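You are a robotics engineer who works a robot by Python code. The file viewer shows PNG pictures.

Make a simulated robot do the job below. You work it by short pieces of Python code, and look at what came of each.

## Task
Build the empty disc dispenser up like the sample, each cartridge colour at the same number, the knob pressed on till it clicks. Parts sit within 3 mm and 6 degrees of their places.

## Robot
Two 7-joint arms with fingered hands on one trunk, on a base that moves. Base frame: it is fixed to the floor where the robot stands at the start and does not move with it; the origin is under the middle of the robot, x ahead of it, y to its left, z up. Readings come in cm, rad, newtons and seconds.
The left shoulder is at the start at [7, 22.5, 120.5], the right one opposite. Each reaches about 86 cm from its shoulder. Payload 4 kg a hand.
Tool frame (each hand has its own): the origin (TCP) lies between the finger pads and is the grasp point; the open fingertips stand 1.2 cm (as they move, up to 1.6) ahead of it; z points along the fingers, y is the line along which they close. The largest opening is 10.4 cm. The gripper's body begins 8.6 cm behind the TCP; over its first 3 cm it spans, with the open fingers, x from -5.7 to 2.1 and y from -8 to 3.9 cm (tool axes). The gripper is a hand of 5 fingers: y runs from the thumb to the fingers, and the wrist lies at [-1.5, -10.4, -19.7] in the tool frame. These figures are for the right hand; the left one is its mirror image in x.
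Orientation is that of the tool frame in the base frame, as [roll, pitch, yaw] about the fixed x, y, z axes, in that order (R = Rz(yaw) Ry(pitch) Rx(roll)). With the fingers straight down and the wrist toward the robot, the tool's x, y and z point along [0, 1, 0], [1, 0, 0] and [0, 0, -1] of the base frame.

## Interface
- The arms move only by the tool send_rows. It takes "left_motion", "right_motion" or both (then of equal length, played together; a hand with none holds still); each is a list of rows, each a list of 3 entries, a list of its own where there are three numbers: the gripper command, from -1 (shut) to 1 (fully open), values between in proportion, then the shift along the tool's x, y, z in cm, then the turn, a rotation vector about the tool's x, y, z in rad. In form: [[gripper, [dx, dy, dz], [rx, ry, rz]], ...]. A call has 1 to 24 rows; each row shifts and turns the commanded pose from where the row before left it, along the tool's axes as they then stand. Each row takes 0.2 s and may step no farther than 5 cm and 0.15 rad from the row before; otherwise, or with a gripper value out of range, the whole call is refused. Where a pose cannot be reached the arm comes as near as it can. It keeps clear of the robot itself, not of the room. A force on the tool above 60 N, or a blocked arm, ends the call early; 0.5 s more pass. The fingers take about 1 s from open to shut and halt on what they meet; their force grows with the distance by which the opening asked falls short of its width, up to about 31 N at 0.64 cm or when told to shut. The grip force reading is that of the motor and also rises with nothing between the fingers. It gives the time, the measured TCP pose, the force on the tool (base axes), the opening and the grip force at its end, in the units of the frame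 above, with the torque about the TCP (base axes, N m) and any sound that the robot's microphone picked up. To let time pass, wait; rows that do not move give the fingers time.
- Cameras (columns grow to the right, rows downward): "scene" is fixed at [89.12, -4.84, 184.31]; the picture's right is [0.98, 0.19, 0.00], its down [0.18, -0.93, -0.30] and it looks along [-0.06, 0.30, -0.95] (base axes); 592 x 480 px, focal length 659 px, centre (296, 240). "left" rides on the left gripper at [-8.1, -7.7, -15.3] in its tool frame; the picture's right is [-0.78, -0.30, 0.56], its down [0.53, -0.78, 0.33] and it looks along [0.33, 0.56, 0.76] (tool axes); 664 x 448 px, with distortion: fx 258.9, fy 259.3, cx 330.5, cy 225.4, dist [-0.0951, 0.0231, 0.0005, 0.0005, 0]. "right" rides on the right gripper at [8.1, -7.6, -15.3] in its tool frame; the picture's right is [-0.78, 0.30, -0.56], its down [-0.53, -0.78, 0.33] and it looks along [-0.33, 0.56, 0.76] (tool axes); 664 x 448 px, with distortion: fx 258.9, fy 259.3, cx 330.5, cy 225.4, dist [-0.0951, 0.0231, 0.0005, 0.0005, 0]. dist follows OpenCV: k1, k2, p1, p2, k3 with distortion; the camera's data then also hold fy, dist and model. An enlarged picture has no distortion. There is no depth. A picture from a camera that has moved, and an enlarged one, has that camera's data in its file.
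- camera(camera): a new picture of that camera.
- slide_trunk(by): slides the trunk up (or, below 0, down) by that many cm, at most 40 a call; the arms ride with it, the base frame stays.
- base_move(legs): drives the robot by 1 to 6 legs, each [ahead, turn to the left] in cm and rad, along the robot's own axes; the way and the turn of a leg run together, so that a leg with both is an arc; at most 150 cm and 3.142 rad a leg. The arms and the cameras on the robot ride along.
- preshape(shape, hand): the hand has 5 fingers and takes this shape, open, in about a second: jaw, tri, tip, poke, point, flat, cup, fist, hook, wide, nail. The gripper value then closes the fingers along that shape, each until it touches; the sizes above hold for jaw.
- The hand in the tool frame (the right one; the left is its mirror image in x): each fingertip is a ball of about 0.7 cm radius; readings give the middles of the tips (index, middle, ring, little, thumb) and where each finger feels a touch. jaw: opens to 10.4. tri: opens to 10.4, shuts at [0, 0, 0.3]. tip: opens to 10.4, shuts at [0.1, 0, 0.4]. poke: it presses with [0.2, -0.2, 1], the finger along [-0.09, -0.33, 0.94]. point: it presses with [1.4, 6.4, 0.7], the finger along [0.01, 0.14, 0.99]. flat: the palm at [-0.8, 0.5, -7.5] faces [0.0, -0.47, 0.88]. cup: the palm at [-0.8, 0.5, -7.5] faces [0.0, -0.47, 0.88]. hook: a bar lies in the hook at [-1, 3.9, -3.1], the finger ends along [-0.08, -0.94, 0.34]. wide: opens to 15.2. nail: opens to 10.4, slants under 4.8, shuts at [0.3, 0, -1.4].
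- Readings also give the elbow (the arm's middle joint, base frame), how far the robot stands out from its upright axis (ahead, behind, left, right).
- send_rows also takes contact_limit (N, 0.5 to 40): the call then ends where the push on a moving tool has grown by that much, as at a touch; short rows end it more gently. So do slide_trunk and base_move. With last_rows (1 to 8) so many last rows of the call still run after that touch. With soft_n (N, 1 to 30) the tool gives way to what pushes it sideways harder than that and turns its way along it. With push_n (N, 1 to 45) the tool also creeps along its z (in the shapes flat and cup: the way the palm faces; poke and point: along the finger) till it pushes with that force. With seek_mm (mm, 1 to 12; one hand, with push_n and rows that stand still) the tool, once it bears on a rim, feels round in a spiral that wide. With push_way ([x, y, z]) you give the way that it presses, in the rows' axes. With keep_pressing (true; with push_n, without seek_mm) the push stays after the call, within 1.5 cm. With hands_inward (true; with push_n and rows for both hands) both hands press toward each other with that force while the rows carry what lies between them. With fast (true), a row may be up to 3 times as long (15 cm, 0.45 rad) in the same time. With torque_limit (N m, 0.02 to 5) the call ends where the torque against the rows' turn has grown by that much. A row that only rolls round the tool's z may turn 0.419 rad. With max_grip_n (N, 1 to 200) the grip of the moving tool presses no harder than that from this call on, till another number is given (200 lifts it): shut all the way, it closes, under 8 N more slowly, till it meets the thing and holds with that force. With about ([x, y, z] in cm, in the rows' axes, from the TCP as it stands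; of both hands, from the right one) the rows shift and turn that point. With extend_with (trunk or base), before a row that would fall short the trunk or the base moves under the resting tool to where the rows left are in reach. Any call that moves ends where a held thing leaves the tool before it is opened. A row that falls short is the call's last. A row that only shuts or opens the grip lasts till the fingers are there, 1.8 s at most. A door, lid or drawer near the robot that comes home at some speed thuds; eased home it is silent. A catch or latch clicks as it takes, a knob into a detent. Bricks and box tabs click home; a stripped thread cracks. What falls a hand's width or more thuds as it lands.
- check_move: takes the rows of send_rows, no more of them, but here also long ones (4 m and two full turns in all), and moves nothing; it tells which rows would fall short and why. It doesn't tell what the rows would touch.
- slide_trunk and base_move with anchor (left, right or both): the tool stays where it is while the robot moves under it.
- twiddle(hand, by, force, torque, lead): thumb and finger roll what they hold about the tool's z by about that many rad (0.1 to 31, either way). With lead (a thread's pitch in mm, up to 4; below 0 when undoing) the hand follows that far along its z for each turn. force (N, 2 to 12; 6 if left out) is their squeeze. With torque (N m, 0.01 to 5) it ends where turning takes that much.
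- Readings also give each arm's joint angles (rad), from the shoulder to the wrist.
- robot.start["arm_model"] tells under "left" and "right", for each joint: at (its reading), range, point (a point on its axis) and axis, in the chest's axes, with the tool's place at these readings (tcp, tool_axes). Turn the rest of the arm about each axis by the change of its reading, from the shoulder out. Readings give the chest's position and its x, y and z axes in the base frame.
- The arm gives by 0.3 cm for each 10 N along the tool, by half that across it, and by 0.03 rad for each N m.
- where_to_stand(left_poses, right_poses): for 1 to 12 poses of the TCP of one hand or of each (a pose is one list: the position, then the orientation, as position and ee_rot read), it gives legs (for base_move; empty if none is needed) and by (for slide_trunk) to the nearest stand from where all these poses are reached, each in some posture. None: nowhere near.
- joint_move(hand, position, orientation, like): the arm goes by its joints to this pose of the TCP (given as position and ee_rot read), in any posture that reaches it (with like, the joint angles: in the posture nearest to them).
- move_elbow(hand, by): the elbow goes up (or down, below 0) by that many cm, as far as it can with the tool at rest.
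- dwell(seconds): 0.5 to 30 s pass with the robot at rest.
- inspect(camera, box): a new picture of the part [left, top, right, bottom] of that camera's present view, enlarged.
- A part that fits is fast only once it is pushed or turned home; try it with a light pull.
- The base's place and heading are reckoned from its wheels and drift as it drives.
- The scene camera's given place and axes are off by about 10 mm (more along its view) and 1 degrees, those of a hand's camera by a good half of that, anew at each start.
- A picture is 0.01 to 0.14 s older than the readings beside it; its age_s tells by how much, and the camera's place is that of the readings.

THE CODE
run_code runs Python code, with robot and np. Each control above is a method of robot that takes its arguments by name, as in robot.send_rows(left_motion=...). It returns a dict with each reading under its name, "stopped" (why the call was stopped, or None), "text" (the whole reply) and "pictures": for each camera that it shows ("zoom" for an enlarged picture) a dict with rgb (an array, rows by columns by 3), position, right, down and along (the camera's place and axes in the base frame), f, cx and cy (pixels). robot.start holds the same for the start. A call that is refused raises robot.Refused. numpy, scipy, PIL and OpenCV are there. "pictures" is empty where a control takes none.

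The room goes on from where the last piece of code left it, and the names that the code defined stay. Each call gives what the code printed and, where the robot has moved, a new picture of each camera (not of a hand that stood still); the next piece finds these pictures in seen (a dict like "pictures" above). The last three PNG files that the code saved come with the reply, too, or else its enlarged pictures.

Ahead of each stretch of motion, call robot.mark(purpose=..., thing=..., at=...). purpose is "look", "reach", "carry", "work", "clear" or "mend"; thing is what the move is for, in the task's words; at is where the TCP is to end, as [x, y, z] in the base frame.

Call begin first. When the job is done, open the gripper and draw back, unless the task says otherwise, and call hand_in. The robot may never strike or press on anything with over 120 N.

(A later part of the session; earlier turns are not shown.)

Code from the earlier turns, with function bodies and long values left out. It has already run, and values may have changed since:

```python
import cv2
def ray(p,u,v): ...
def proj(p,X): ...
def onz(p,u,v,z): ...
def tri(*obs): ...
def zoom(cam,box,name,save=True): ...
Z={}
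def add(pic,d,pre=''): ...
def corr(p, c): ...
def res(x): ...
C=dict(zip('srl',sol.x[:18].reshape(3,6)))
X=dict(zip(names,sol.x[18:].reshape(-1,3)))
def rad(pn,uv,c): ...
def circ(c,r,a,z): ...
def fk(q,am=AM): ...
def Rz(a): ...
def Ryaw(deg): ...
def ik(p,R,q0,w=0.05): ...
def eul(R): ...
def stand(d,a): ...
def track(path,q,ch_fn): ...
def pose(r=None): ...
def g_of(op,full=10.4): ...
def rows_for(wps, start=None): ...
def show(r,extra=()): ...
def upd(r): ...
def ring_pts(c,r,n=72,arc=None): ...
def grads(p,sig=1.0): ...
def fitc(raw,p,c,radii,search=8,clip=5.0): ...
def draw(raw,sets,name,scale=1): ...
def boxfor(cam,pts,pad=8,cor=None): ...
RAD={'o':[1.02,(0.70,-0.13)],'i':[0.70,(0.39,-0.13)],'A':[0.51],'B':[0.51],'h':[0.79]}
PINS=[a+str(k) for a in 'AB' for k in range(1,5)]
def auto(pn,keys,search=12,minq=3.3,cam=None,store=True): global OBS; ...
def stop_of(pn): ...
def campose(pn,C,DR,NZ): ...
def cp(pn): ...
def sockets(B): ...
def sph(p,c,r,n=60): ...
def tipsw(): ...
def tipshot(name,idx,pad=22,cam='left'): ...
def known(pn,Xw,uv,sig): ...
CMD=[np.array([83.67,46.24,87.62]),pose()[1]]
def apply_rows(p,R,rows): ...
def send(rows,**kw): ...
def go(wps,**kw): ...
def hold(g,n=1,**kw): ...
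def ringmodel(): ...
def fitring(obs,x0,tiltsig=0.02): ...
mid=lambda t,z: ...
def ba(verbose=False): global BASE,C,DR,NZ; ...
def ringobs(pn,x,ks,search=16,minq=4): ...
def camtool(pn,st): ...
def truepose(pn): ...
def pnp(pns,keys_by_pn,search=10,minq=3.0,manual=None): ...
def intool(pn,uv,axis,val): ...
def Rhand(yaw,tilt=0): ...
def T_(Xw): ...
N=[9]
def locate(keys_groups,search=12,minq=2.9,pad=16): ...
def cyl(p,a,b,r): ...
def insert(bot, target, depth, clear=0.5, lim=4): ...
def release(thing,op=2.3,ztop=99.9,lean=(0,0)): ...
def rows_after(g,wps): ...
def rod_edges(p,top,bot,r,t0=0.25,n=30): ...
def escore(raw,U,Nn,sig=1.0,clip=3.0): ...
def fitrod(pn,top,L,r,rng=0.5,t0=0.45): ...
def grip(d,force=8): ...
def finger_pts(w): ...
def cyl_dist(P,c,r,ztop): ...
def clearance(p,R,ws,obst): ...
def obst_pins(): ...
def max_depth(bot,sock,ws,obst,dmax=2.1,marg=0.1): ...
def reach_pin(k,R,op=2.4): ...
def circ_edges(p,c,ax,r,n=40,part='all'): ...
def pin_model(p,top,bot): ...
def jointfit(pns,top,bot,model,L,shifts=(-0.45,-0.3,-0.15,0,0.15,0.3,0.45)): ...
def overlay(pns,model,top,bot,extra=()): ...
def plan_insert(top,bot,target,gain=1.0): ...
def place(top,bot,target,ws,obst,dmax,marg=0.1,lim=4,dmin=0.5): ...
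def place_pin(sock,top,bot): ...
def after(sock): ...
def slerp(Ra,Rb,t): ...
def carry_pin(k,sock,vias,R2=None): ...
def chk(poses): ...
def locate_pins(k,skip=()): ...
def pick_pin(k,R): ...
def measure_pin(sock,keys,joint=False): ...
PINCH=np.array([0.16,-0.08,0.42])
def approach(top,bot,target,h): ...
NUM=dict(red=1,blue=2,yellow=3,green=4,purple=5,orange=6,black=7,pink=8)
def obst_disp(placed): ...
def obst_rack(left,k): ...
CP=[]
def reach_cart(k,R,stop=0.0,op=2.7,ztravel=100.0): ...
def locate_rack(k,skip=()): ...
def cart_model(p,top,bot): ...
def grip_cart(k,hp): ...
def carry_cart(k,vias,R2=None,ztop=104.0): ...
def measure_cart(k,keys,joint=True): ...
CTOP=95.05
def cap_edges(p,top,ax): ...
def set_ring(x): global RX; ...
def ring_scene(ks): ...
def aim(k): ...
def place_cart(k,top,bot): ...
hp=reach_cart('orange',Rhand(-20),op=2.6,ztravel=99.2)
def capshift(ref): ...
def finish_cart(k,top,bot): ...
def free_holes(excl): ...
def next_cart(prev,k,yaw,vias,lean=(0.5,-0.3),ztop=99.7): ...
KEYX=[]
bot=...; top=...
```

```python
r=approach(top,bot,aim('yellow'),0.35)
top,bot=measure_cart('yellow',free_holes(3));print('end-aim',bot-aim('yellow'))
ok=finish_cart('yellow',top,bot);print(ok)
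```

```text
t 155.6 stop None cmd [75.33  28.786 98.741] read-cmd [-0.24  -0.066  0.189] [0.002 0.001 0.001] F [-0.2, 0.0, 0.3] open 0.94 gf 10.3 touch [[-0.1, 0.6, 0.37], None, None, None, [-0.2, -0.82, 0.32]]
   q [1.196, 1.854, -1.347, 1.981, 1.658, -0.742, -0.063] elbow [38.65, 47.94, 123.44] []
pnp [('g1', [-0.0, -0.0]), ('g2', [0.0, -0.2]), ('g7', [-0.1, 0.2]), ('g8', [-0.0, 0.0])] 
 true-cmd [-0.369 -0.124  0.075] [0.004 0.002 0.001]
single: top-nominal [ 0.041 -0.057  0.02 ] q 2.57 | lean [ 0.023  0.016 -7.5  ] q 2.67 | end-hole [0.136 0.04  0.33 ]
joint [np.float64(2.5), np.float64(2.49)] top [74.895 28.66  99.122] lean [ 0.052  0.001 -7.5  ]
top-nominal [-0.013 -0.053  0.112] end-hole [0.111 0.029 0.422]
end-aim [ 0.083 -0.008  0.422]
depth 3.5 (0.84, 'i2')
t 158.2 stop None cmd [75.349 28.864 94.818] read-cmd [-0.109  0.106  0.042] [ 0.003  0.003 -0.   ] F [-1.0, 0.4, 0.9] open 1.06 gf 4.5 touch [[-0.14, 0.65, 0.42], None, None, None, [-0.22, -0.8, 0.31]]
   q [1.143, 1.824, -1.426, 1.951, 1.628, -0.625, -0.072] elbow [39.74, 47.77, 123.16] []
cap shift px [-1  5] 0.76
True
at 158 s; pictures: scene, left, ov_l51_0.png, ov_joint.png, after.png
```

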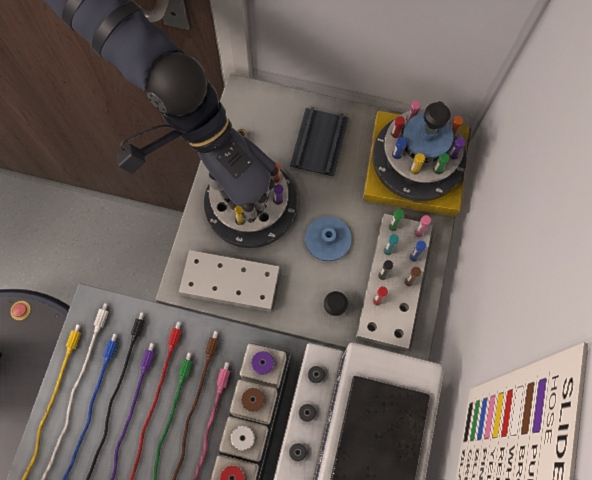

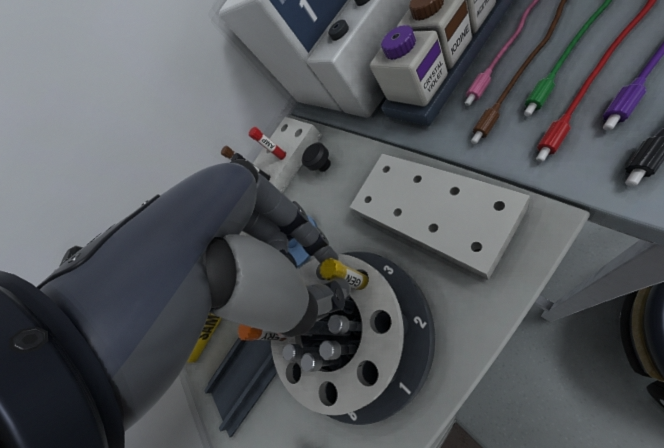

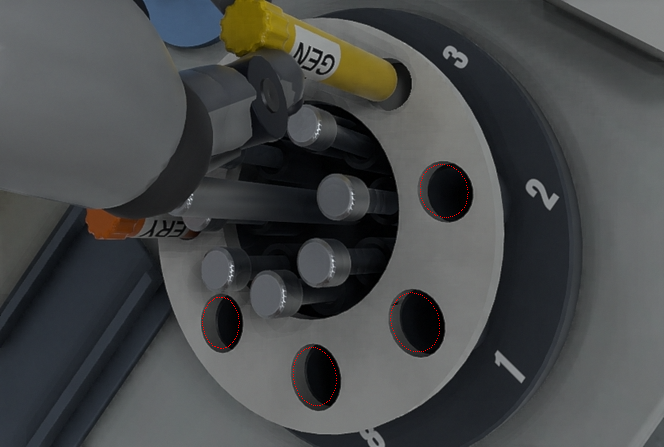

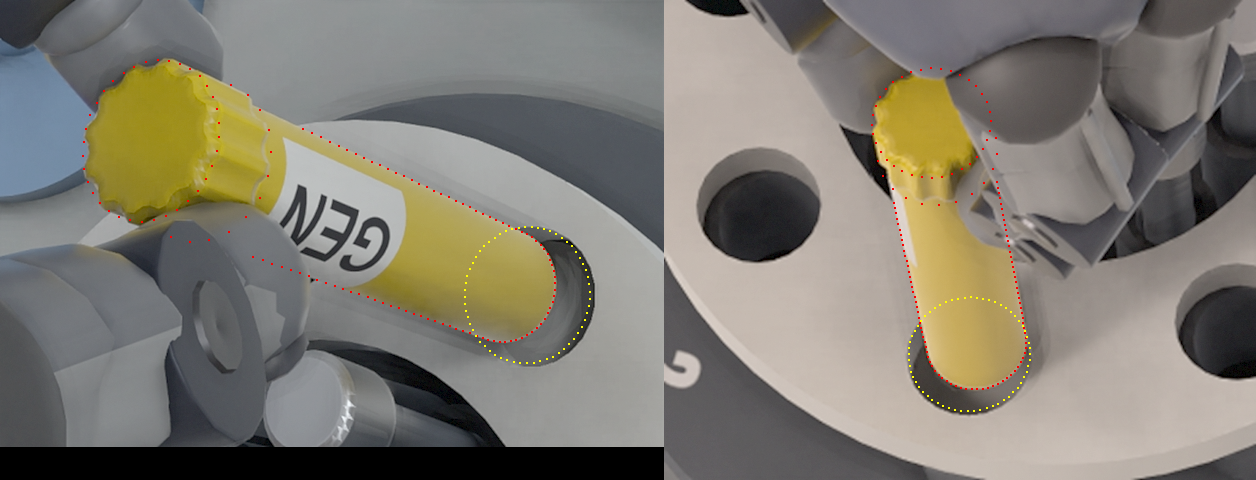

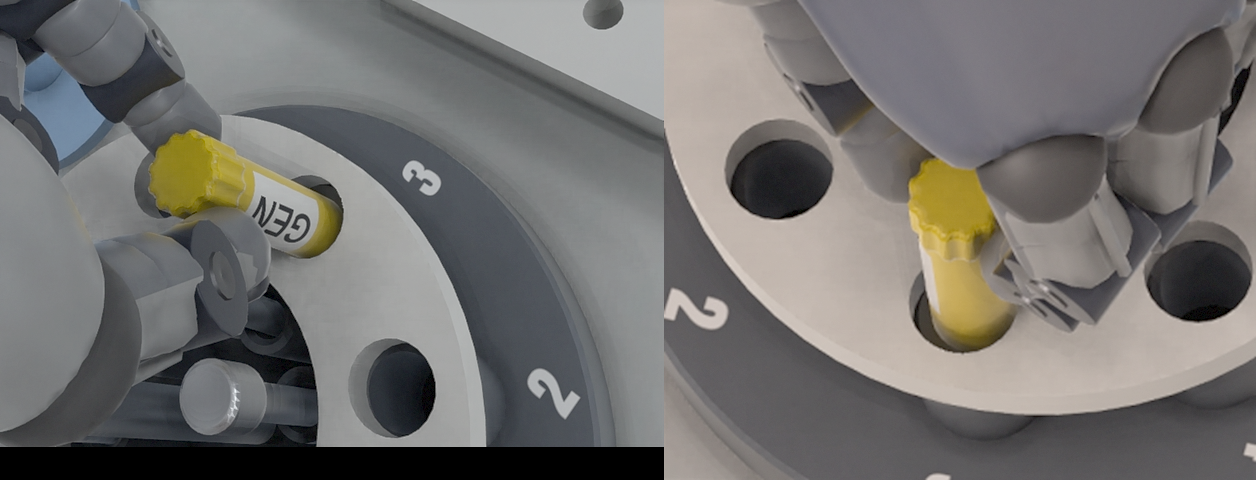

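```python
RB=np.array([-0.33,-0.12,-0.2]);BIAS=np.array([-0.35,-0.08,0.0])
top,bot=next_cart('yellow','green',-25,[[97.0,33.2,101.3],[94,32.8,102.6],[81,30.2,102.6]],lean=(0.3,-0.6),ztop=98.9)
```

```text
t 160.3 stop None cmd [75.649 28.264 98.9  ] read-cmd [-0.039 -0.104 -0.04 ] [ 0.003  0.003 -0.   ] F [0.2, -1.0, -0.2] open 2.69 gf 0.1 touch None
   q [1.175, 1.834, -1.319, 1.969, 1.656, -0.754, -0.049] elbow [39.34, 47.85, 123.15] []
pick clearance (0.44, 'pink')
t 162.8 stop None cmd [97.919 33.452 94.077] read-cmd [-0.049 -0.102 -0.097] [ 0.006  0.002 -0.005] F [-0.9, 0.8, -0.4] open 2.69 gf 0.0 touch None
   q [1.239, 1.127, -1.218, 0.812, 1.745, -0.937, -0.541] elbow [58.22, 37.41, 115.85] []
pnp [('green', [-0.1, -0.0]), ('teal', [0.1, -0.3]), ('blue', [-0.5, -0.1]), ('black', [-0.4, 0.1]), ('brown', [0.1, 0.2]), ('red', [0.7, -0.2]), ('ryellow', [0.2, 0.5])] 
 true-cmd [-0.292 -0.135 -0.11 ] [ 0.005  0.006 -0.003]
correction [-0.037  0.013 -0.091] n 7
t 164.5 stop None cmd [97.883 33.466 93.986] read-cmd [-0.133  0.024 -0.126] [ 0.006  0.002 -0.005] F [0.0, 0.3, 0.0] open 1.18 gf 10.2 touch [[-0.11, 0.47, 0.4], None, None, None, [0.01, -0.89, 0.19]]
   q [1.236, 1.126, -1.218, 0.808, 1.747, -0.935, -0.543] elbow [58.04, 37.17, 116.02] []
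pnp [('teal', [-0.0, -0.5]), ('blue', [-0.3, 0.2]), ('black', [-0.6, 0.1]), ('brown', [-0.1, 0.2]), ('red', [-0.1, -0.4]), ('ryellow', [0.6, 0.4]), ('rorange', [0.6, 0.3])] 
 true-cmd [-0.263 -0.069 -0.096] [ 0.007  0.004 -0.003]
top moved -0.0 -0.0 q 1.85 top in tool [ 0.09  -0.082 -0.186]
ring-base [-0.067 -0.095] deg -0.18 [1, 2, 4, 7, 8] res 1.2
t 167.9 stop None cmd [78.599 29.927 99.214] read-cmd [-0.189  0.033 -0.134] [ 0.006  0.002 -0.005] F [-0.3, -0.2, -0.7] open 1.17 gf 9.9 touch [[-0.08, 0.48, 0.38], None, None, None, [0.01, -0.92, 0.23]]
   q [1.26, 1.763, -1.36, 1.869, 1.58, -0.824, 0.026] elbow [41.3, 47.5, 122.0] []
pnp [('g1', [0.1, 0.1]), ('g2', [-0.2, -0.3]), ('g7', [0.1, -0.3]), ('g8', [0.0, 0.7])] 
 true-cmd [-0.218  0.036 -0.189] [ 0.005  0.005 -0.003]
single: top-nominal [0.004 0.021 0.008] q 2.2 | lean [-0.134  0.149 -7.497] q 2.46 | end-hole [0.085 0.386 0.522]
joint [np.float64(2.29), np.float64(2.49)] top [78.303 30.103 99.305] lean [-0.136  0.11  -7.498]
top-nominal [-0.043  0.025  0.094] end-hole [0.035 0.35  0.607]
end-aim [0.007 0.315 0.607]
at 168 s; pictures: scene, left, ov_l53_0.png, ov_l54_0.png, ov_joint.png
```

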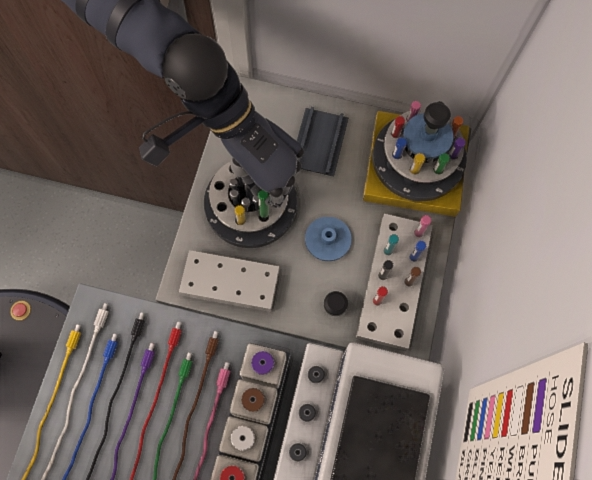

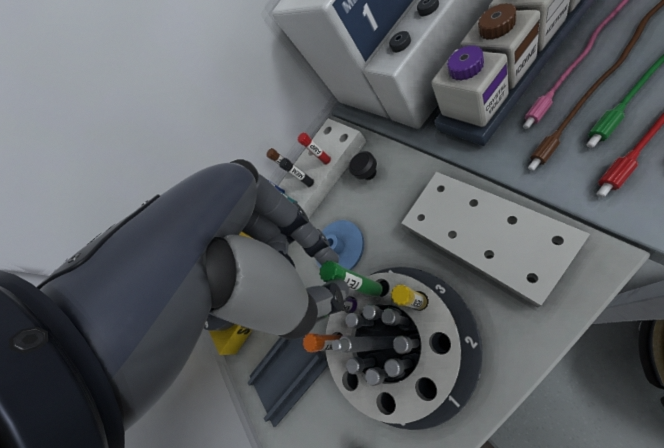

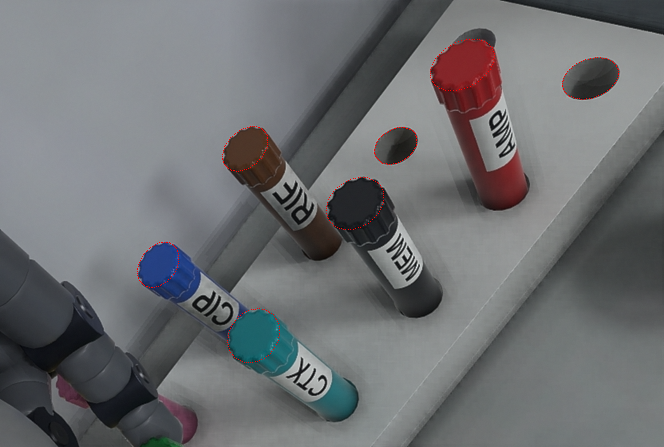

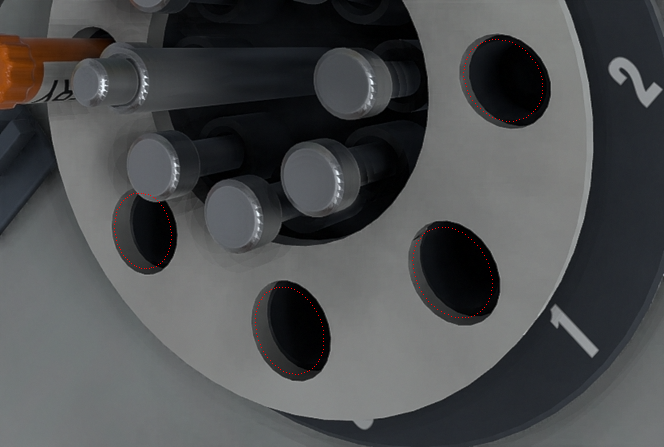

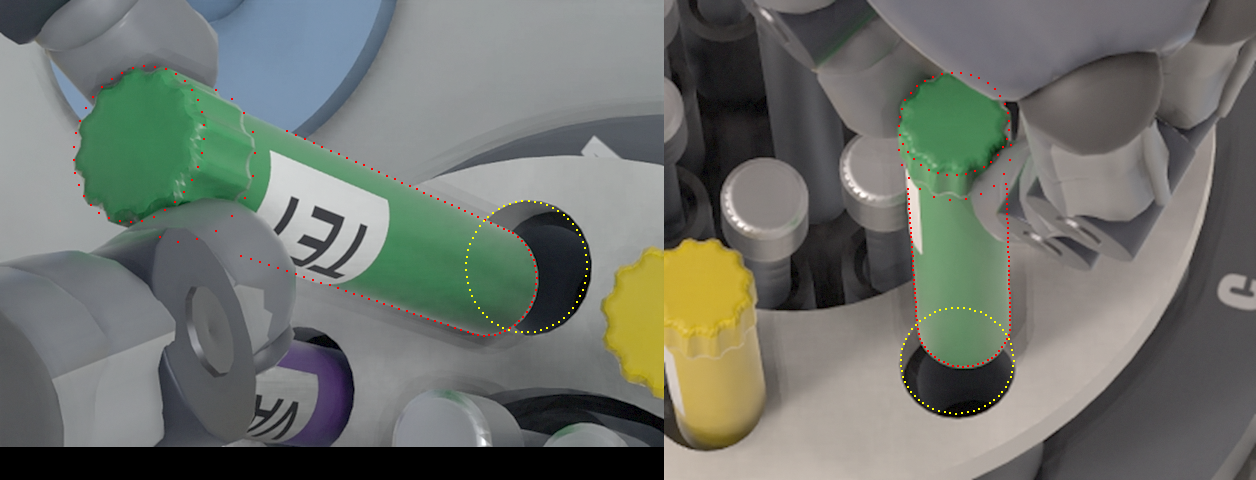

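```python
def centre_and_finish(k,top,bot):
    if np.linalg.norm((bot-aim(k))[:2])>0.13:
        approach(top,bot,aim(k),0.32)
        top,bot=measure_cart(k,free_holes(NUM[k])+KEYX);print('end-aim',bot-aim(k))
        assert np.linalg.norm((bot-aim(k))[:2])<0.2
    return finish_cart(k,top,bot)
if centre_and_finish('green',top,bot):
    RB=np.array([-0.15,-0.05,-0.12]);BIAS=np.array([-0.15,-0.05,0.0])
    top,bot=next_cart('green','black',32,[[96.8,25.6,101.5],[93,27.6,103.0],[84,36.5,103.6],[77.6,38.8,103.4]],lean=(0.5,-0.5),ztop=98.9)
```

```text
t 168.4 stop None cmd [78.461 29.718 98.932] read-cmd [-0.141  0.142 -0.042] [ 0.005  0.01  -0.004] F [-0.2, 0.0, -0.8] open 1.17 gf 9.6 touch [[-0.16, 0.47, 0.4], None, None, None, [-0.02, -0.9, 0.18]]
   q [1.255, 1.773, -1.372, 1.881, 1.587, -0.789, 0.028] elbow [40.85, 47.78, 122.31] []
pnp [('g1', [-0.1, 0.2]), ('g2', [-0.0, -0.3]), ('g7', [0.3, -0.1]), ('g8', [-0.1, 0.3])] 
 true-cmd [-0.249 -0.03  -0.121] [ 0.005  0.009 -0.002]
single: top-nominal [0.001 0.018 0.005] q 2.22 | lean [-0.064  0.021 -7.5  ] q 2.5 | end-hole [-0.02  -0.018  0.301]
joint [np.float64(2.27), np.float64(2.47)] top [78.129 29.84  99.041] lean [-0.047 -0.013 -7.5  ]
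top-nominal [-0.045  0.035  0.045] end-hole [-0.049 -0.035  0.341]
end-aim [-0.077 -0.07   0.341]
depth 3.5 (0.35, 'i4')
t 171.0 stop None cmd [78.545 29.841 95.091] read-cmd [-0.185  0.069  0.019] [ 0.003  0.008 -0.003] F [0.4, 0.1, -1.0] open 1.17 gf 10.0 touch [[-0.16, 0.5, 0.35], None, None, None, [0.02, -0.79, 0.21]]
   q [1.199, 1.758, -1.442, 1.871, 1.541, -0.661, 0.042] elbow [41.31, 47.5, 122.61] []
cap shift px [ 3 -2] 0.95
t 172.9 stop None cmd [79.045 29.341 98.9  ] read-cmd [-0.225 -0.121 -0.19 ] [ 0.005  0.008 -0.003] F [0.2, 0.5, 0.2] open 2.68 gf 0.1 touch None
   q [1.234, 1.759, -1.351, 1.883, 1.566, -0.782, 0.051] elbow [41.22, 47.47, 122.21] []
pick clearance (0.62, 'brown')
t 175.5 stop None cmd [97.599 25.486 93.995] read-cmd [-0.129 -0.216 -0.215] [ 0.001  0.001 -0.003] F [-0.5, -0.2, 0.3] open 2.69 gf 0.1 touch None
   q [1.297, 1.035, -1.351, 1.227, 0.846, -1.236, 1.208] elbow [60.24, 34.96, 115.5] []
pnp [('black', [-0.4, -0.1]), ('red', [0.0, -0.1]), ('brown', [0.1, -0.5]), ('ryellow', [0.3, 0.6]), ('rorange', [0.3, -0.1]), ('rpurple', [-0.4, 0.2])] 
 true-cmd [-0.126 -0.147 -0.141] [ 0.002  0.003 -0.003]
correction [-0.023  0.095  0.021] n 6
t 177.2 stop None cmd [97.576 25.581 94.015] read-cmd [-0.256 -0.121 -0.065] [ 0.001  0.001 -0.003] F [-0.3, -0.1, -0.1] open 0.9 gf 4.6 touch [[-0.18, 0.59, 0.35], None, None, None, [-0.09, -0.83, 0.32]]
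   q [1.297, 1.04, -1.349, 1.232, 0.848, -1.237, 1.206] elbow [60.06, 35.14, 115.73] []
pnp [('red', [-0.1, -0.2]), ('brown', [-0.1, -0.6]), ('ryellow', [0.5, 0.4]), ('rorange', [0.0, 0.0]), ('rpurple', [-0.3, 0.3])] 
 true-cmd [-0.199 -0.127 -0.075] [ 0.001  0.003 -0.003]
top moved 0.03 -0.0 q 2.11 top in tool [ 0.091 -0.003 -0.134]
ring-base [-0.072 -0.101] deg 0.07 [2] res 0.0
t 181.2 stop None cmd [75.454 37.896 99.266] read-cmd [-0.124 -0.246  0.114] [ 0.001  0.006 -0.003] F [-0.2, -0.3, -0.4] open 0.93 gf 4.3 touch [[-0.22, 0.63, 0.37], None, None, None, [-0.08, -0.8, 0.33]]
   q [1.29, 1.847, -1.388, 2.047, 0.988, -1.211, 1.257] elbow [38.61, 47.99, 122.68] []
pnp [('g1', [-0.2, 0.1]), ('g2', [0.3, -0.3]), ('g8', [-0.3, 0.1])] 
 true-cmd [-0.074 -0.223  0.005] [ 0.002  0.007 -0.002]
single: top-nominal [ 0.035 -0.03  -0.016] q 2.39 | lean [-0.363 -0.126 -7.49 ] q 2.58 | end-hole [-0.198 -0.228  0.699]
joint [np.float64(2.41), np.float64(2.74)] top [75.347 37.782 99.345] lean [-0.333 -0.201 -7.49 ]
top-nominal [ 0.016  0.033 -0.06 ] end-hole [-0.185 -0.24   0.655]
end-aim [-0.204 -0.275  0.655]
at 181 s; pictures: scene, left, ov_l57_0.png, ov_l58_0.png, ov_joint.png
```

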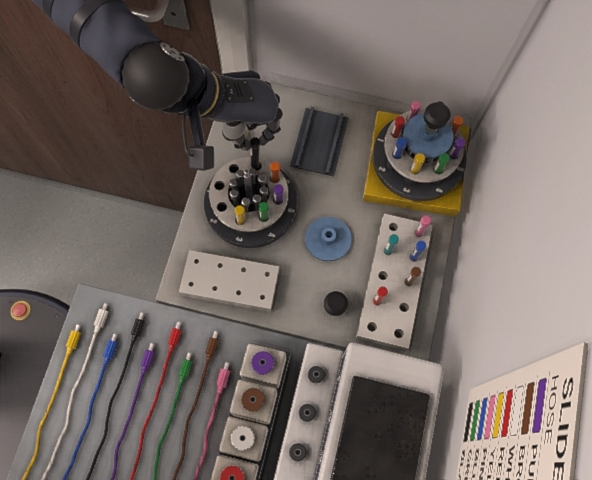

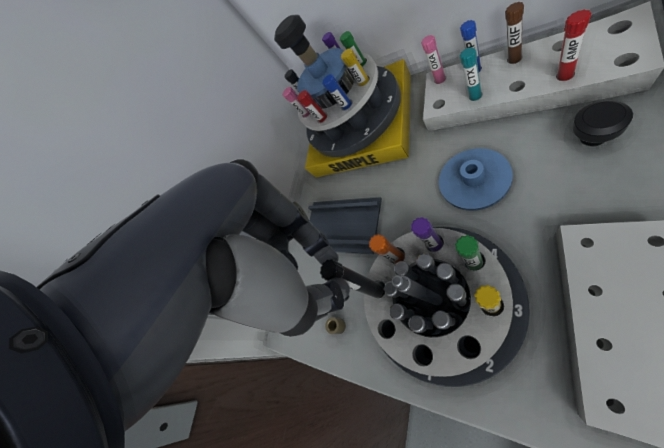

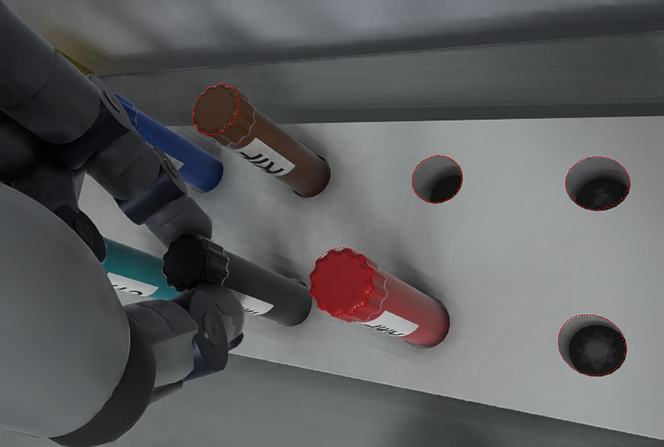

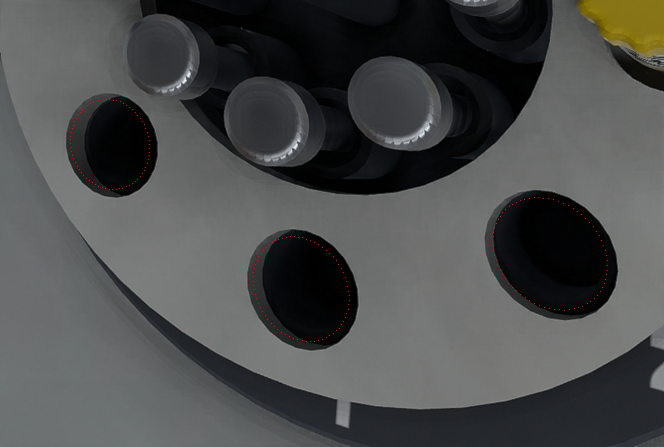

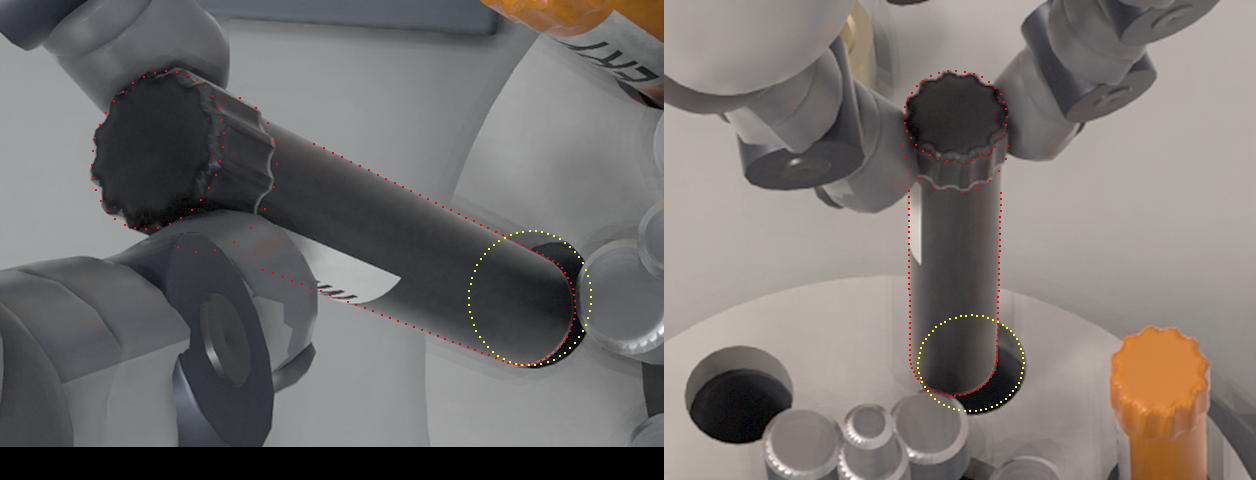

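```python
RAD['p']=[0.48,(0.6,-0.12)];RAD['c']=[0.71]
def survey(st,keys,store=True):
    ln=st+'_s';zoom('left',boxfor('left',[X[k] for k in keys],16,C['l']),ln,False);zoom('scene',[216,150,292,226],'s_v',False)
    sets={ln:[],'s_v':[]}
    for k in keys:
        o=[]
        for pn in(ln,'s_v'):
            uv,b,s,U=fitc(Z[pn],cp(pn),X[k],RAD[k] if k in RAD else RAD[k[0]],14,clip=4);o.append((cp(pn),*uv,s));sets[pn].append((U,'red'))
        P,e=tri(*[a[:3] for a in o]);s=X[('i' if k[0]=='p' else 'o')+k[1]]
        print(k,'z',round(P[2],2),'lean',(P-s)[:2],e[0],[round(a[3],1) for a in o])
        if store and e[0]<0.05 and min(a[3] for a in o)>2.2: X[k]=P;GOOD.add(k)
    for pn in sets: draw(Z[pn],sets[pn],'ov_'+pn)
GOOD=set()
for k in range(1,9): X['p%d'%k]=np.r_[X['i%d'%k][:2],93.55];X['c%d'%k]=np.r_[X['o%d'%k][:2],CTOP]
survey('l58',['p%d'%k for k in range(1,9)]+['c3','c4','c5','c6']);print(GOOD)
```

```text
p1 z 93.51 lean [0.078 0.026] 0.0 [np.float64(3.7), np.float64(3.5)]
p2 z 93.64 lean [-0.046  0.042] 0.01 [np.float64(3.0), np.float64(3.6)]
p3 z 93.53 lean [ 0.281 -0.08 ] 0.02 [np.float64(3.4), np.float64(3.4)]
p4 z 93.55 lean [0.041 0.081] 0.01 [np.float64(3.4), np.float64(3.7)]
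p5 z 93.43 lean [ 0.004 -0.006] 0.0 [np.float64(3.2), np.float64(3.8)]
p6 z 93.55 lean [-0.043  0.023] 0.01 [np.float64(3.0), np.float64(3.5)]
p7 z 93.47 lean [-0.033  0.01 ] 0.01 [np.float64(3.3), np.float64(3.6)]
p8 z 93.56 lean [-0.011 -0.048] 0.01 [np.float64(3.4), np.float64(3.4)]
c3 z 95.1 lean [ 0.035 -0.014] 0.02 [np.float64(3.8), np.float64(3.8)]
c4 z 95.11 lean [ 0.011 -0.01 ] 0.01 [np.float64(3.3), np.float64(3.5)]
c5 z 95.09 lean [0.056 0.002] 0.01 [np.float64(3.0), np.float64(3.3)]
c6 z 95.12 lean [-0.013  0.068] 0.01 [np.float64(3.7), np.float64(3.7)]
{'c4', 'p3', 'p1', 'c5', 'p6', 'p8', 'p4', 'p7', 'p2', 'p5', 'c3', 'c6'}
at 181 s; pictures: ov_l58_s.png, ov_s_v.png
```

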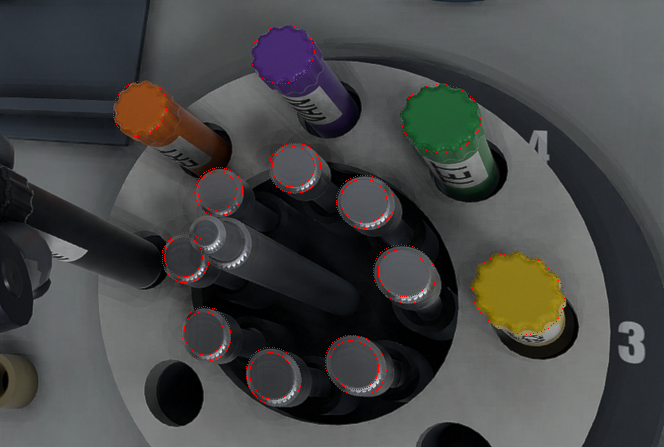

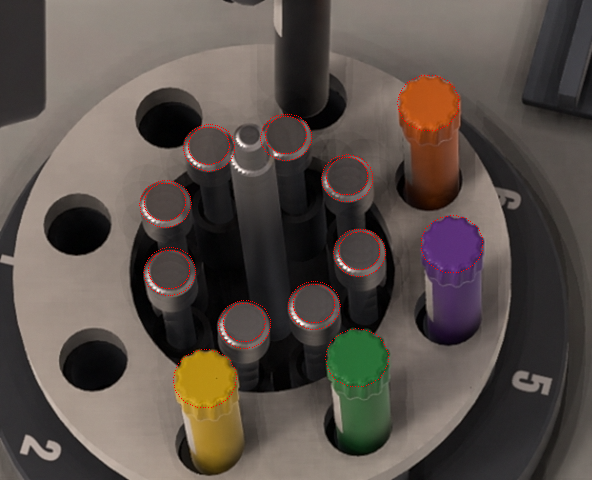

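```python
zoom('left',boxfor('left',[X['p3'],X['i3']],16,C['l']),'l58_p3',False);zoom('scene',boxfor('scene',[X['p3'],X['i3']],9,C['s']),'s_p3',False)
def pm(p,top,bot):
    ax=(bot-top)/np.linalg.norm(bot-top)
    E=[circ_edges(p,top,ax,0.48,24),circ_edges(p,top+0.12*ax,ax,0.6,24)]
    return np.concatenate([e[0] for e in E]),None
overlay(['l58_p3','s_p3'],pm,X['p3'],X['i3'],[(X['i3'],0.7),(np.r_[X['i3'][:2],93.55],0.48)])
```

```text
at 181 s; pictures: ov_joint.png
```

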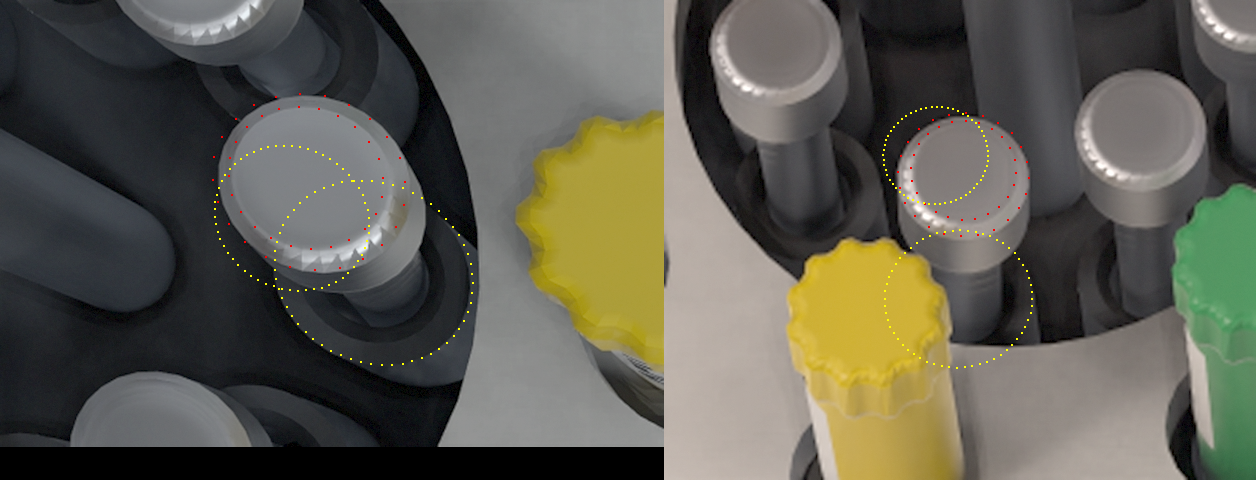

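```python
def locate(keys_groups,search=12,minq=2.9,pad=16):
    N[0]+=1;pns=[]
    for i,keys in enumerate(keys_groups):
        pn='l%d_%d'%(N[0],i);zoom('left',boxfor('left',[X[k] for k in keys],pad,C['l']),pn,False);pns.append(pn)
    ob=pnp(pns,keys_groups,search,minq)
    for pn in pns:
        draw(Z[pn],[(proj(cp(pn),ring_pts(X[k],0.47 if k in PINS or k[0]=='p' and k!='pink' and k!='purple' else 0.7)),'red') for a,k,uv in ob if a==pn],'ov_'+pn)
    return ob,truepose(pns[0])
KEYX=['c3','c4','c5','c6','p1','p2','p4']
if centre_and_finish('black',top,bot):
    RB=np.array([-0.15,-0.12,-0.1]);BIAS=np.array([-0.12,-0.1,0.0])
    top,bot=next_cart('black','red',30,[[96.6,21.5,101.5],[92,21.6,103.0],[80,24.5,103.6],[72.5,28.2,103.6],[70.5,32.3,103.0]],lean=(0.4,0.2),ztop=99.9)
```

```text
t 181.7 stop None cmd [75.328 37.972 98.939] read-cmd [-0.308 -0.062 -0.039] [ 0.006  0.003 -0.002] F [0.1, -0.5, -0.5] open 0.93 gf 4.5 touch [[-0.19, 0.61, 0.46], None, None, None, [-0.02, -0.83, 0.29]]
   q [1.276, 1.868, -1.417, 2.089, 0.897, -1.18, 1.323] elbow [37.95, 47.76, 122.58] []
pnp [('g1', [0.2, 0.1]), ('g2', [0.5, -0.3]), ('g8', [0.1, 0.1]), ('c3', [-0.3, 0.2]), ('c4', [0.1, 0.2]), ('c5', [-0.3, -0.2]), ('c6', [0.3, 0.0]), ('p1', [-0.1, -0.6]), ('p2', [0.1, 1.3]), ('p4', [-0.4, -0.3])] 
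 true-cmd [-0.156 -0.095 -0.102] [ 0.007  0.004 -0.001]
single: top-nominal [ 0.048 -0.009  0.003] q 2.4 | lean [-0.04   0.082 -7.499] q 2.53 | end-hole [-0.075  0.2    0.276]
joint [np.float64(2.44), np.float64(2.48)] top [75.143 37.929 98.985] lean [-0.007  0.087 -7.499]
top-nominal [ 0.027 -0.019  0.013] end-hole [-0.064  0.195  0.285]
end-aim [-0.082  0.16   0.285]
depth 3.5 (0.84, 'i8')
t 184.4 stop None cmd [75.439 37.963 95.155] read-cmd [-0.059 -0.043  0.055] [ 0.003  0.002 -0.003] F [0.1, -0.1, 1.1] open 0.93 gf 3.9 touch [[-0.29, 0.61, 0.38], None, None, None, [-0.13, -0.75, 0.31]]
   q [1.23, 1.845, -1.499, 2.066, 0.817, -1.082, 1.41] elbow [38.67, 48.07, 122.75] []
cap shift px [0 0] 1.0
t 186.7 stop None cmd [75.839 38.163 99.9  ] read-cmd [-0.119 -0.163 -0.04 ] [ 0.003  0.002 -0.002] F [0.7, 0.3, -0.5] open 2.32 gf 0.1 touch None
   q [1.265, 1.866, -1.374, 2.07, 0.939, -1.182, 1.293] elbow [38.08, 48.1, 122.96] []
pick clearance (1.48, 'brown')
t 189.6 stop None cmd [97.436 21.545 93.98 ] read-cmd [-0.206 -0.095 -0.13 ] [ 0.005  0.001 -0.   ] F [-0.4, 0.2, -0.8] open 2.32 gf 0.0 touch None
   q [1.312, 0.986, -1.377, 1.262, 0.829, -1.267, 1.251] elbow [61.17, 33.3, 115.67] []
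pnp [('red', [-0.6, -0.6]), ('rorange', [0.2, -0.3]), ('ryellow', [0.7, 0.6]), ('rpurple', [-0.3, 0.3])] 
 true-cmd [-0.188 -0.128  0.006] [ 0.007  0.002 -0.001]
correction [ 0.039  0.005 -0.107] n 4
t 190.5 stop None cmd [97.475 21.55  93.874] read-cmd [-0.145 -0.13  -0.004] [ 0.005  0.001 -0.   ] F [-1.1, 0.3, -0.1] open 0.49 gf 9.8 touch [[-0.11, 0.47, 0.34], None, None, None, [-0.09, -0.96, 0.38]]
   q [1.311, 0.984, -1.375, 1.257, 0.829, -1.264, 1.251] elbow [61.14, 33.96, 116.1] []
pnp [('rorange', [-0.0, -0.1]), ('ryellow', [0.2, 0.1]), ('rpurple', [-0.3, -0.1])] 
 true-cmd [-0.173 -0.085 -0.044] [ 0.007  0.001 -0.   ]
top moved -0.0 -0.12 q 2.07 top in tool [ 0.032 -0.174 -0.251]
Traceback (most recent call last):
  File "code74", line 12, in <module>
    top,bot=next_cart('black','red',30,[[96.6,21.5,101.5],[92,21.6,103.0],[80,24.5,103.6],[72.5,28.2,103.6],[70.5,32.3,103.0]],lean=(0.4,0.2),ztop=99.9)
            ~~~~~~~~~^^^^^^^^^^^^^^^^^^^^^^^^^^^^^^^^^^^^^^^^^^^^^^^^^^^^^^^^^^^^^^^^^^^^^^^^^^^^^^^^^^^^^^^^^^^^^^^^^^^^^^^^^^^^^^^^^^^^^^^^^^^^^^^^^^^
  File "code67", line 18, in next_cart
    ring_scene([j for j in range(1,9) if j not in CP])
    ~~~~~~~~~~^^^^^^^^^^^^^^^^^^^^^^^^^^^^^^^^^^^^^^^^
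  File "code64", line 15, in ring_scene
    s=least_squares(f,np.r_[RX[:2],RX[5]],loss='soft_l1')
  File "code64", line 14, in f
    def f(y): return np.concatenate([proj(p,np.r_[y[:2],91.2]+Rz(y[2])@RM[k])[0]-uv for k,uv in ob])
                     ~~~~~~~~~~~~~~^^^^^^^^^^^^^^^^^^^^^^^^^^^^^^^^^^^^^^^^^^^^^^^^^^^^^^^^^^^^^^^^^
ValueError: need at least one array to concatenate
at 190 s; pictures: scene, left, after.png, ov_l60_0.png, ov_l61_0.png
```

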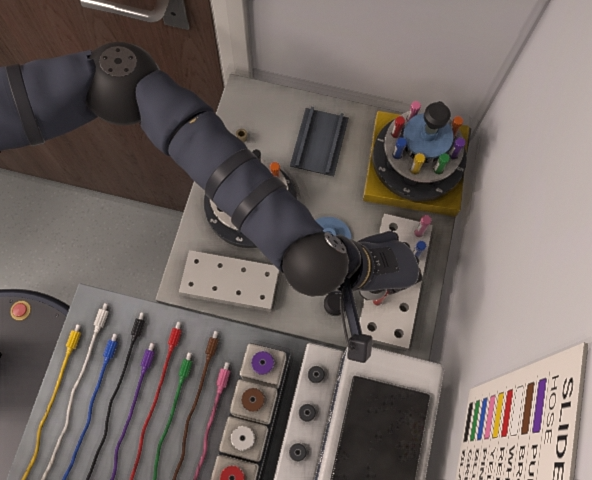

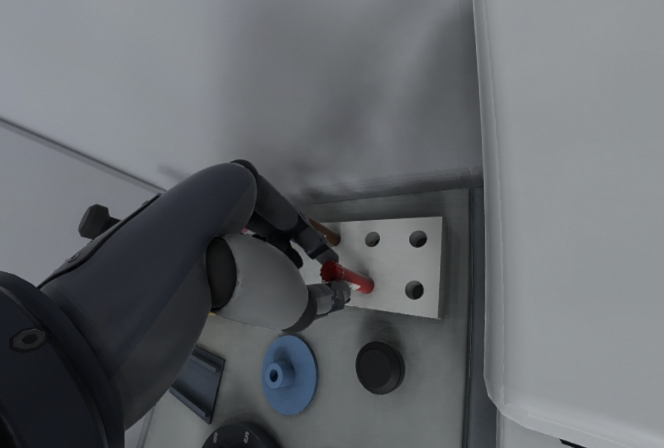

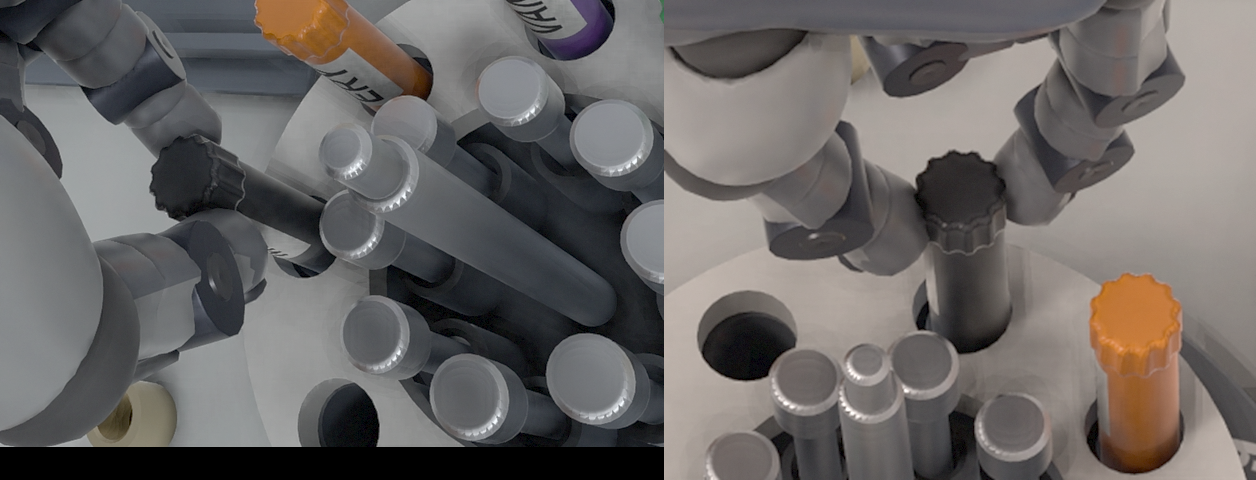

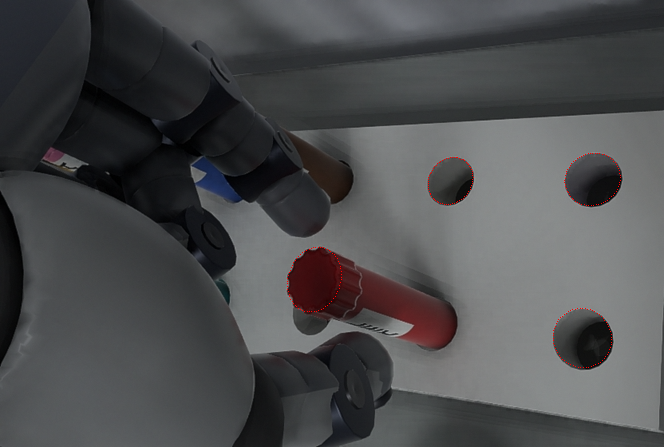

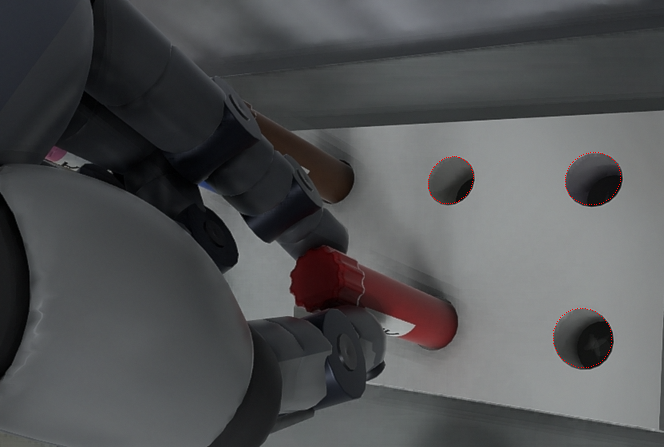

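```python
_rs=ring_scene
def ring_scene(ks):
    try: _rs(ks)
    except ValueError: print('ring hidden')
carry_cart('red',[[96.6,21.6,101.5],[92,22.6,103.0],[80,27,103.6],[72.6,31,103.4],[70.9,33.2,102.6]])
top,bot=measure_cart('red',free_holes(1)+KEYX);print('end-aim',bot-aim('red'))
```

```text
t 194.6 stop None cmd [70.778 33.657 99.149] read-cmd [-0.058 -0.057 -0.199] [ 0.002  0.006 -0.001] F [0.2, -0.1, -0.4] open 0.69 gf 9.6 touch [[-0.22, 0.6, 0.32], None, None, None, [-0.14, -0.77, 0.27]]
   q [1.319, 1.911, -1.422, 2.269, 0.944, -1.279, 1.367] elbow [36.54, 48.22, 122.76] []
pnp [('g2', [0.1, -0.1]), ('c3', [0.3, 0.9]), ('c4', [0.5, -0.1]), ('c5', [-0.1, 0.8]), ('c6', [-0.1, 0.3]), ('p1', [0.3, -0.3]), ('p2', [-1.1, -0.7]), ('p4', [-1.1, -0.6])] 
 true-cmd [-0.028 -0.108 -0.136] [ 0.006  0.007 -0.001]
single: top-nominal [0.104 0.042 0.049] q 1.97 | lean [ 0.185  0.309 -7.491] q 2.47 | end-hole [0.444 0.423 0.622]
joint [np.float64(2.31), np.float64(2.61)] top [70.704 33.418 99.534] lean [ 0.125  0.317 -7.492]
top-nominal [ 0.118 -0.07   0.269] end-hole [0.398 0.319 0.842]
end-aim [0.377 0.29  0.842]
at 195 s; pictures: scene, left, ov_l62_0.png, ov_joint.png
```

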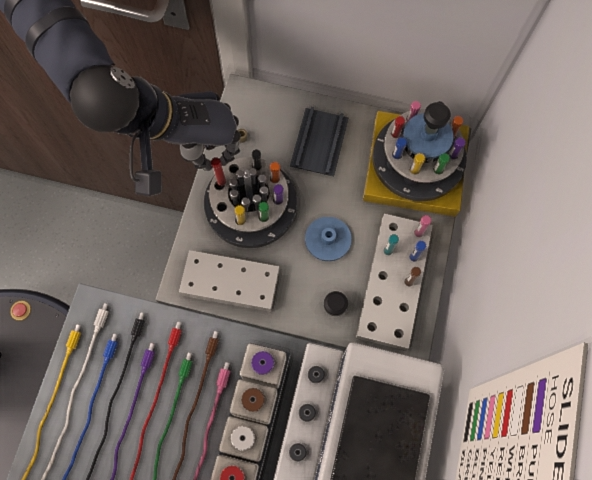

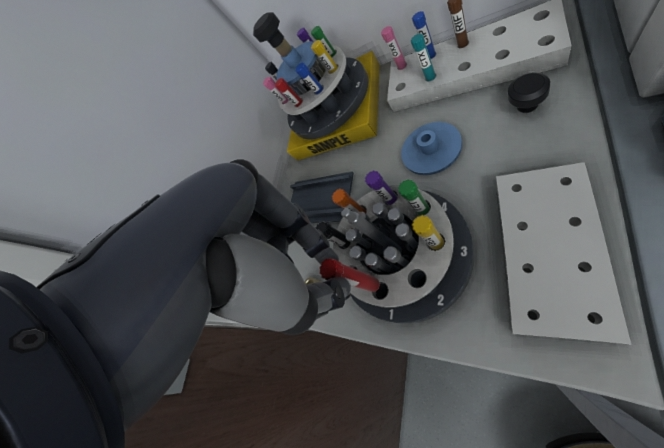

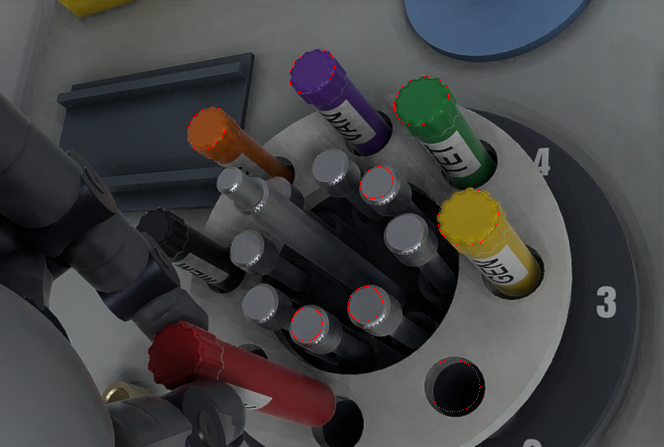

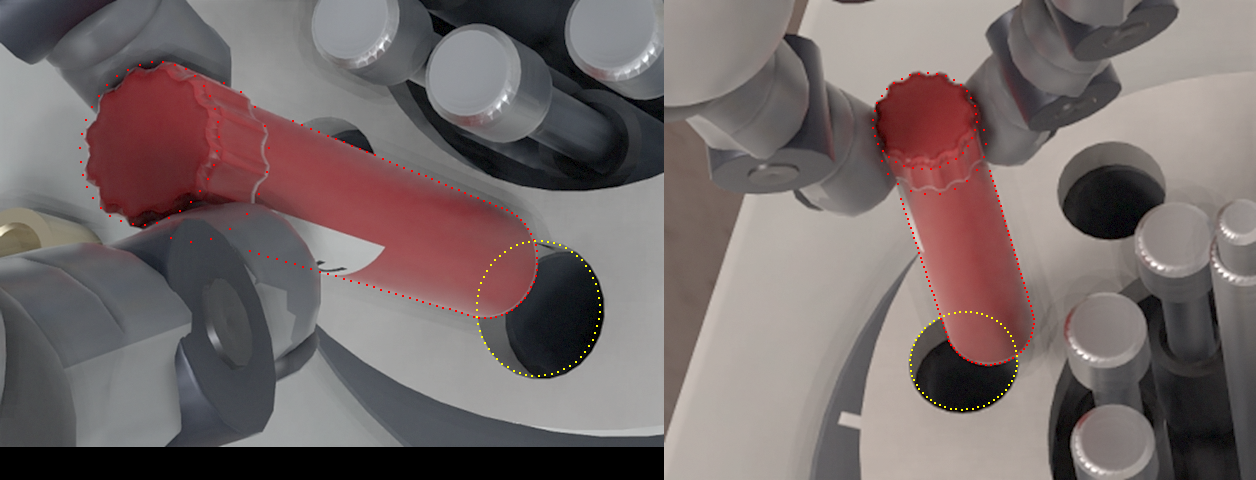

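```python
ok=centre_and_finish('red',top,bot);print(ok)
for yaw in(-15,-10,0,10):
    R=Rhand(yaw);print(yaw,chk([(CMD[0]+[0,0,5],CMD[1]),(X['pink']+[0.4,0,5],R),(X['pink']+[0.4,0,0],R),(X['pink']+[0.4,0,8],R)]),clearance(np.r_[X['o8'][:2],CTOP+0.15-0.62]-R@PINCH,R,(1.5,2.6),obst_disp(CP+[1])))
```

```text
t 195.1 stop None cmd [70.518 33.662 98.63 ] read-cmd [ 0.072 -0.012 -0.04 ] [ 0.007  0.002 -0.001] F [0.3, -0.7, -0.1] open 0.69 gf 9.6 touch [[-0.13, 0.62, 0.31], None, None, None, [-0.26, -0.88, 0.32]]
   q [1.319, 1.925, -1.436, 2.255, 0.977, -1.237, 1.353] elbow [36.09, 48.36, 122.88] []
pnp [('g2', [-0.0, -0.1]), ('c3', [0.5, 0.5]), ('c4', [0.7, -0.0]), ('c5', [0.1, 0.7]), ('c6', [-0.2, 0.7]), ('p1', [0.3, -0.3]), ('p2', [-0.6, -0.7]), ('p4', [-1.3, -0.8])] 
 true-cmd [ 0.026 -0.029 -0.117] [ 0.008 -0.    -0.003]
single: top-nominal [0.1   0.036 0.041] q 1.8 | lean [ 0.12   0.025 -7.499] q 2.54 | end-hole [0.17  0.228 0.11 ]
joint [np.float64(2.41), np.float64(2.62)] top [70.496 33.519 98.97 ] lean [ 0.067  0.036 -7.5  ]
top-nominal [ 0.114 -0.064  0.201] end-hole [0.132 0.138 0.27 ]
end-aim [0.111 0.11  0.27 ]
depth 3.5 (0.22, 'i1')
t 197.7 stop None cmd [70.51  33.639 94.859] read-cmd [-0.18   0.061  0.081] [ 0.002  0.    -0.001] F [-0.2, -0.2, 0.0] open 0.76 gf 10.0 touch [[-0.18, 0.59, 0.34], None, None, None, [-0.13, -0.65, 0.21]]
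   q [1.271, 1.908, -1.525, 2.236, 0.888, -1.141, 1.426] elbow [36.65, 48.08, 122.77] []
cap shift px [-3  1] 0.96
True
-15 every row is in reach (0.36, 'i8')
-10 every row is in reach (0.44, 'c7')
0 every row is in reach (0.03, 'c7')
10 every row is in reach (-0.3, 'c7')
at 198 s; pictures: scene, left, ov_l63_0.png, ov_joint.png, after.png
```

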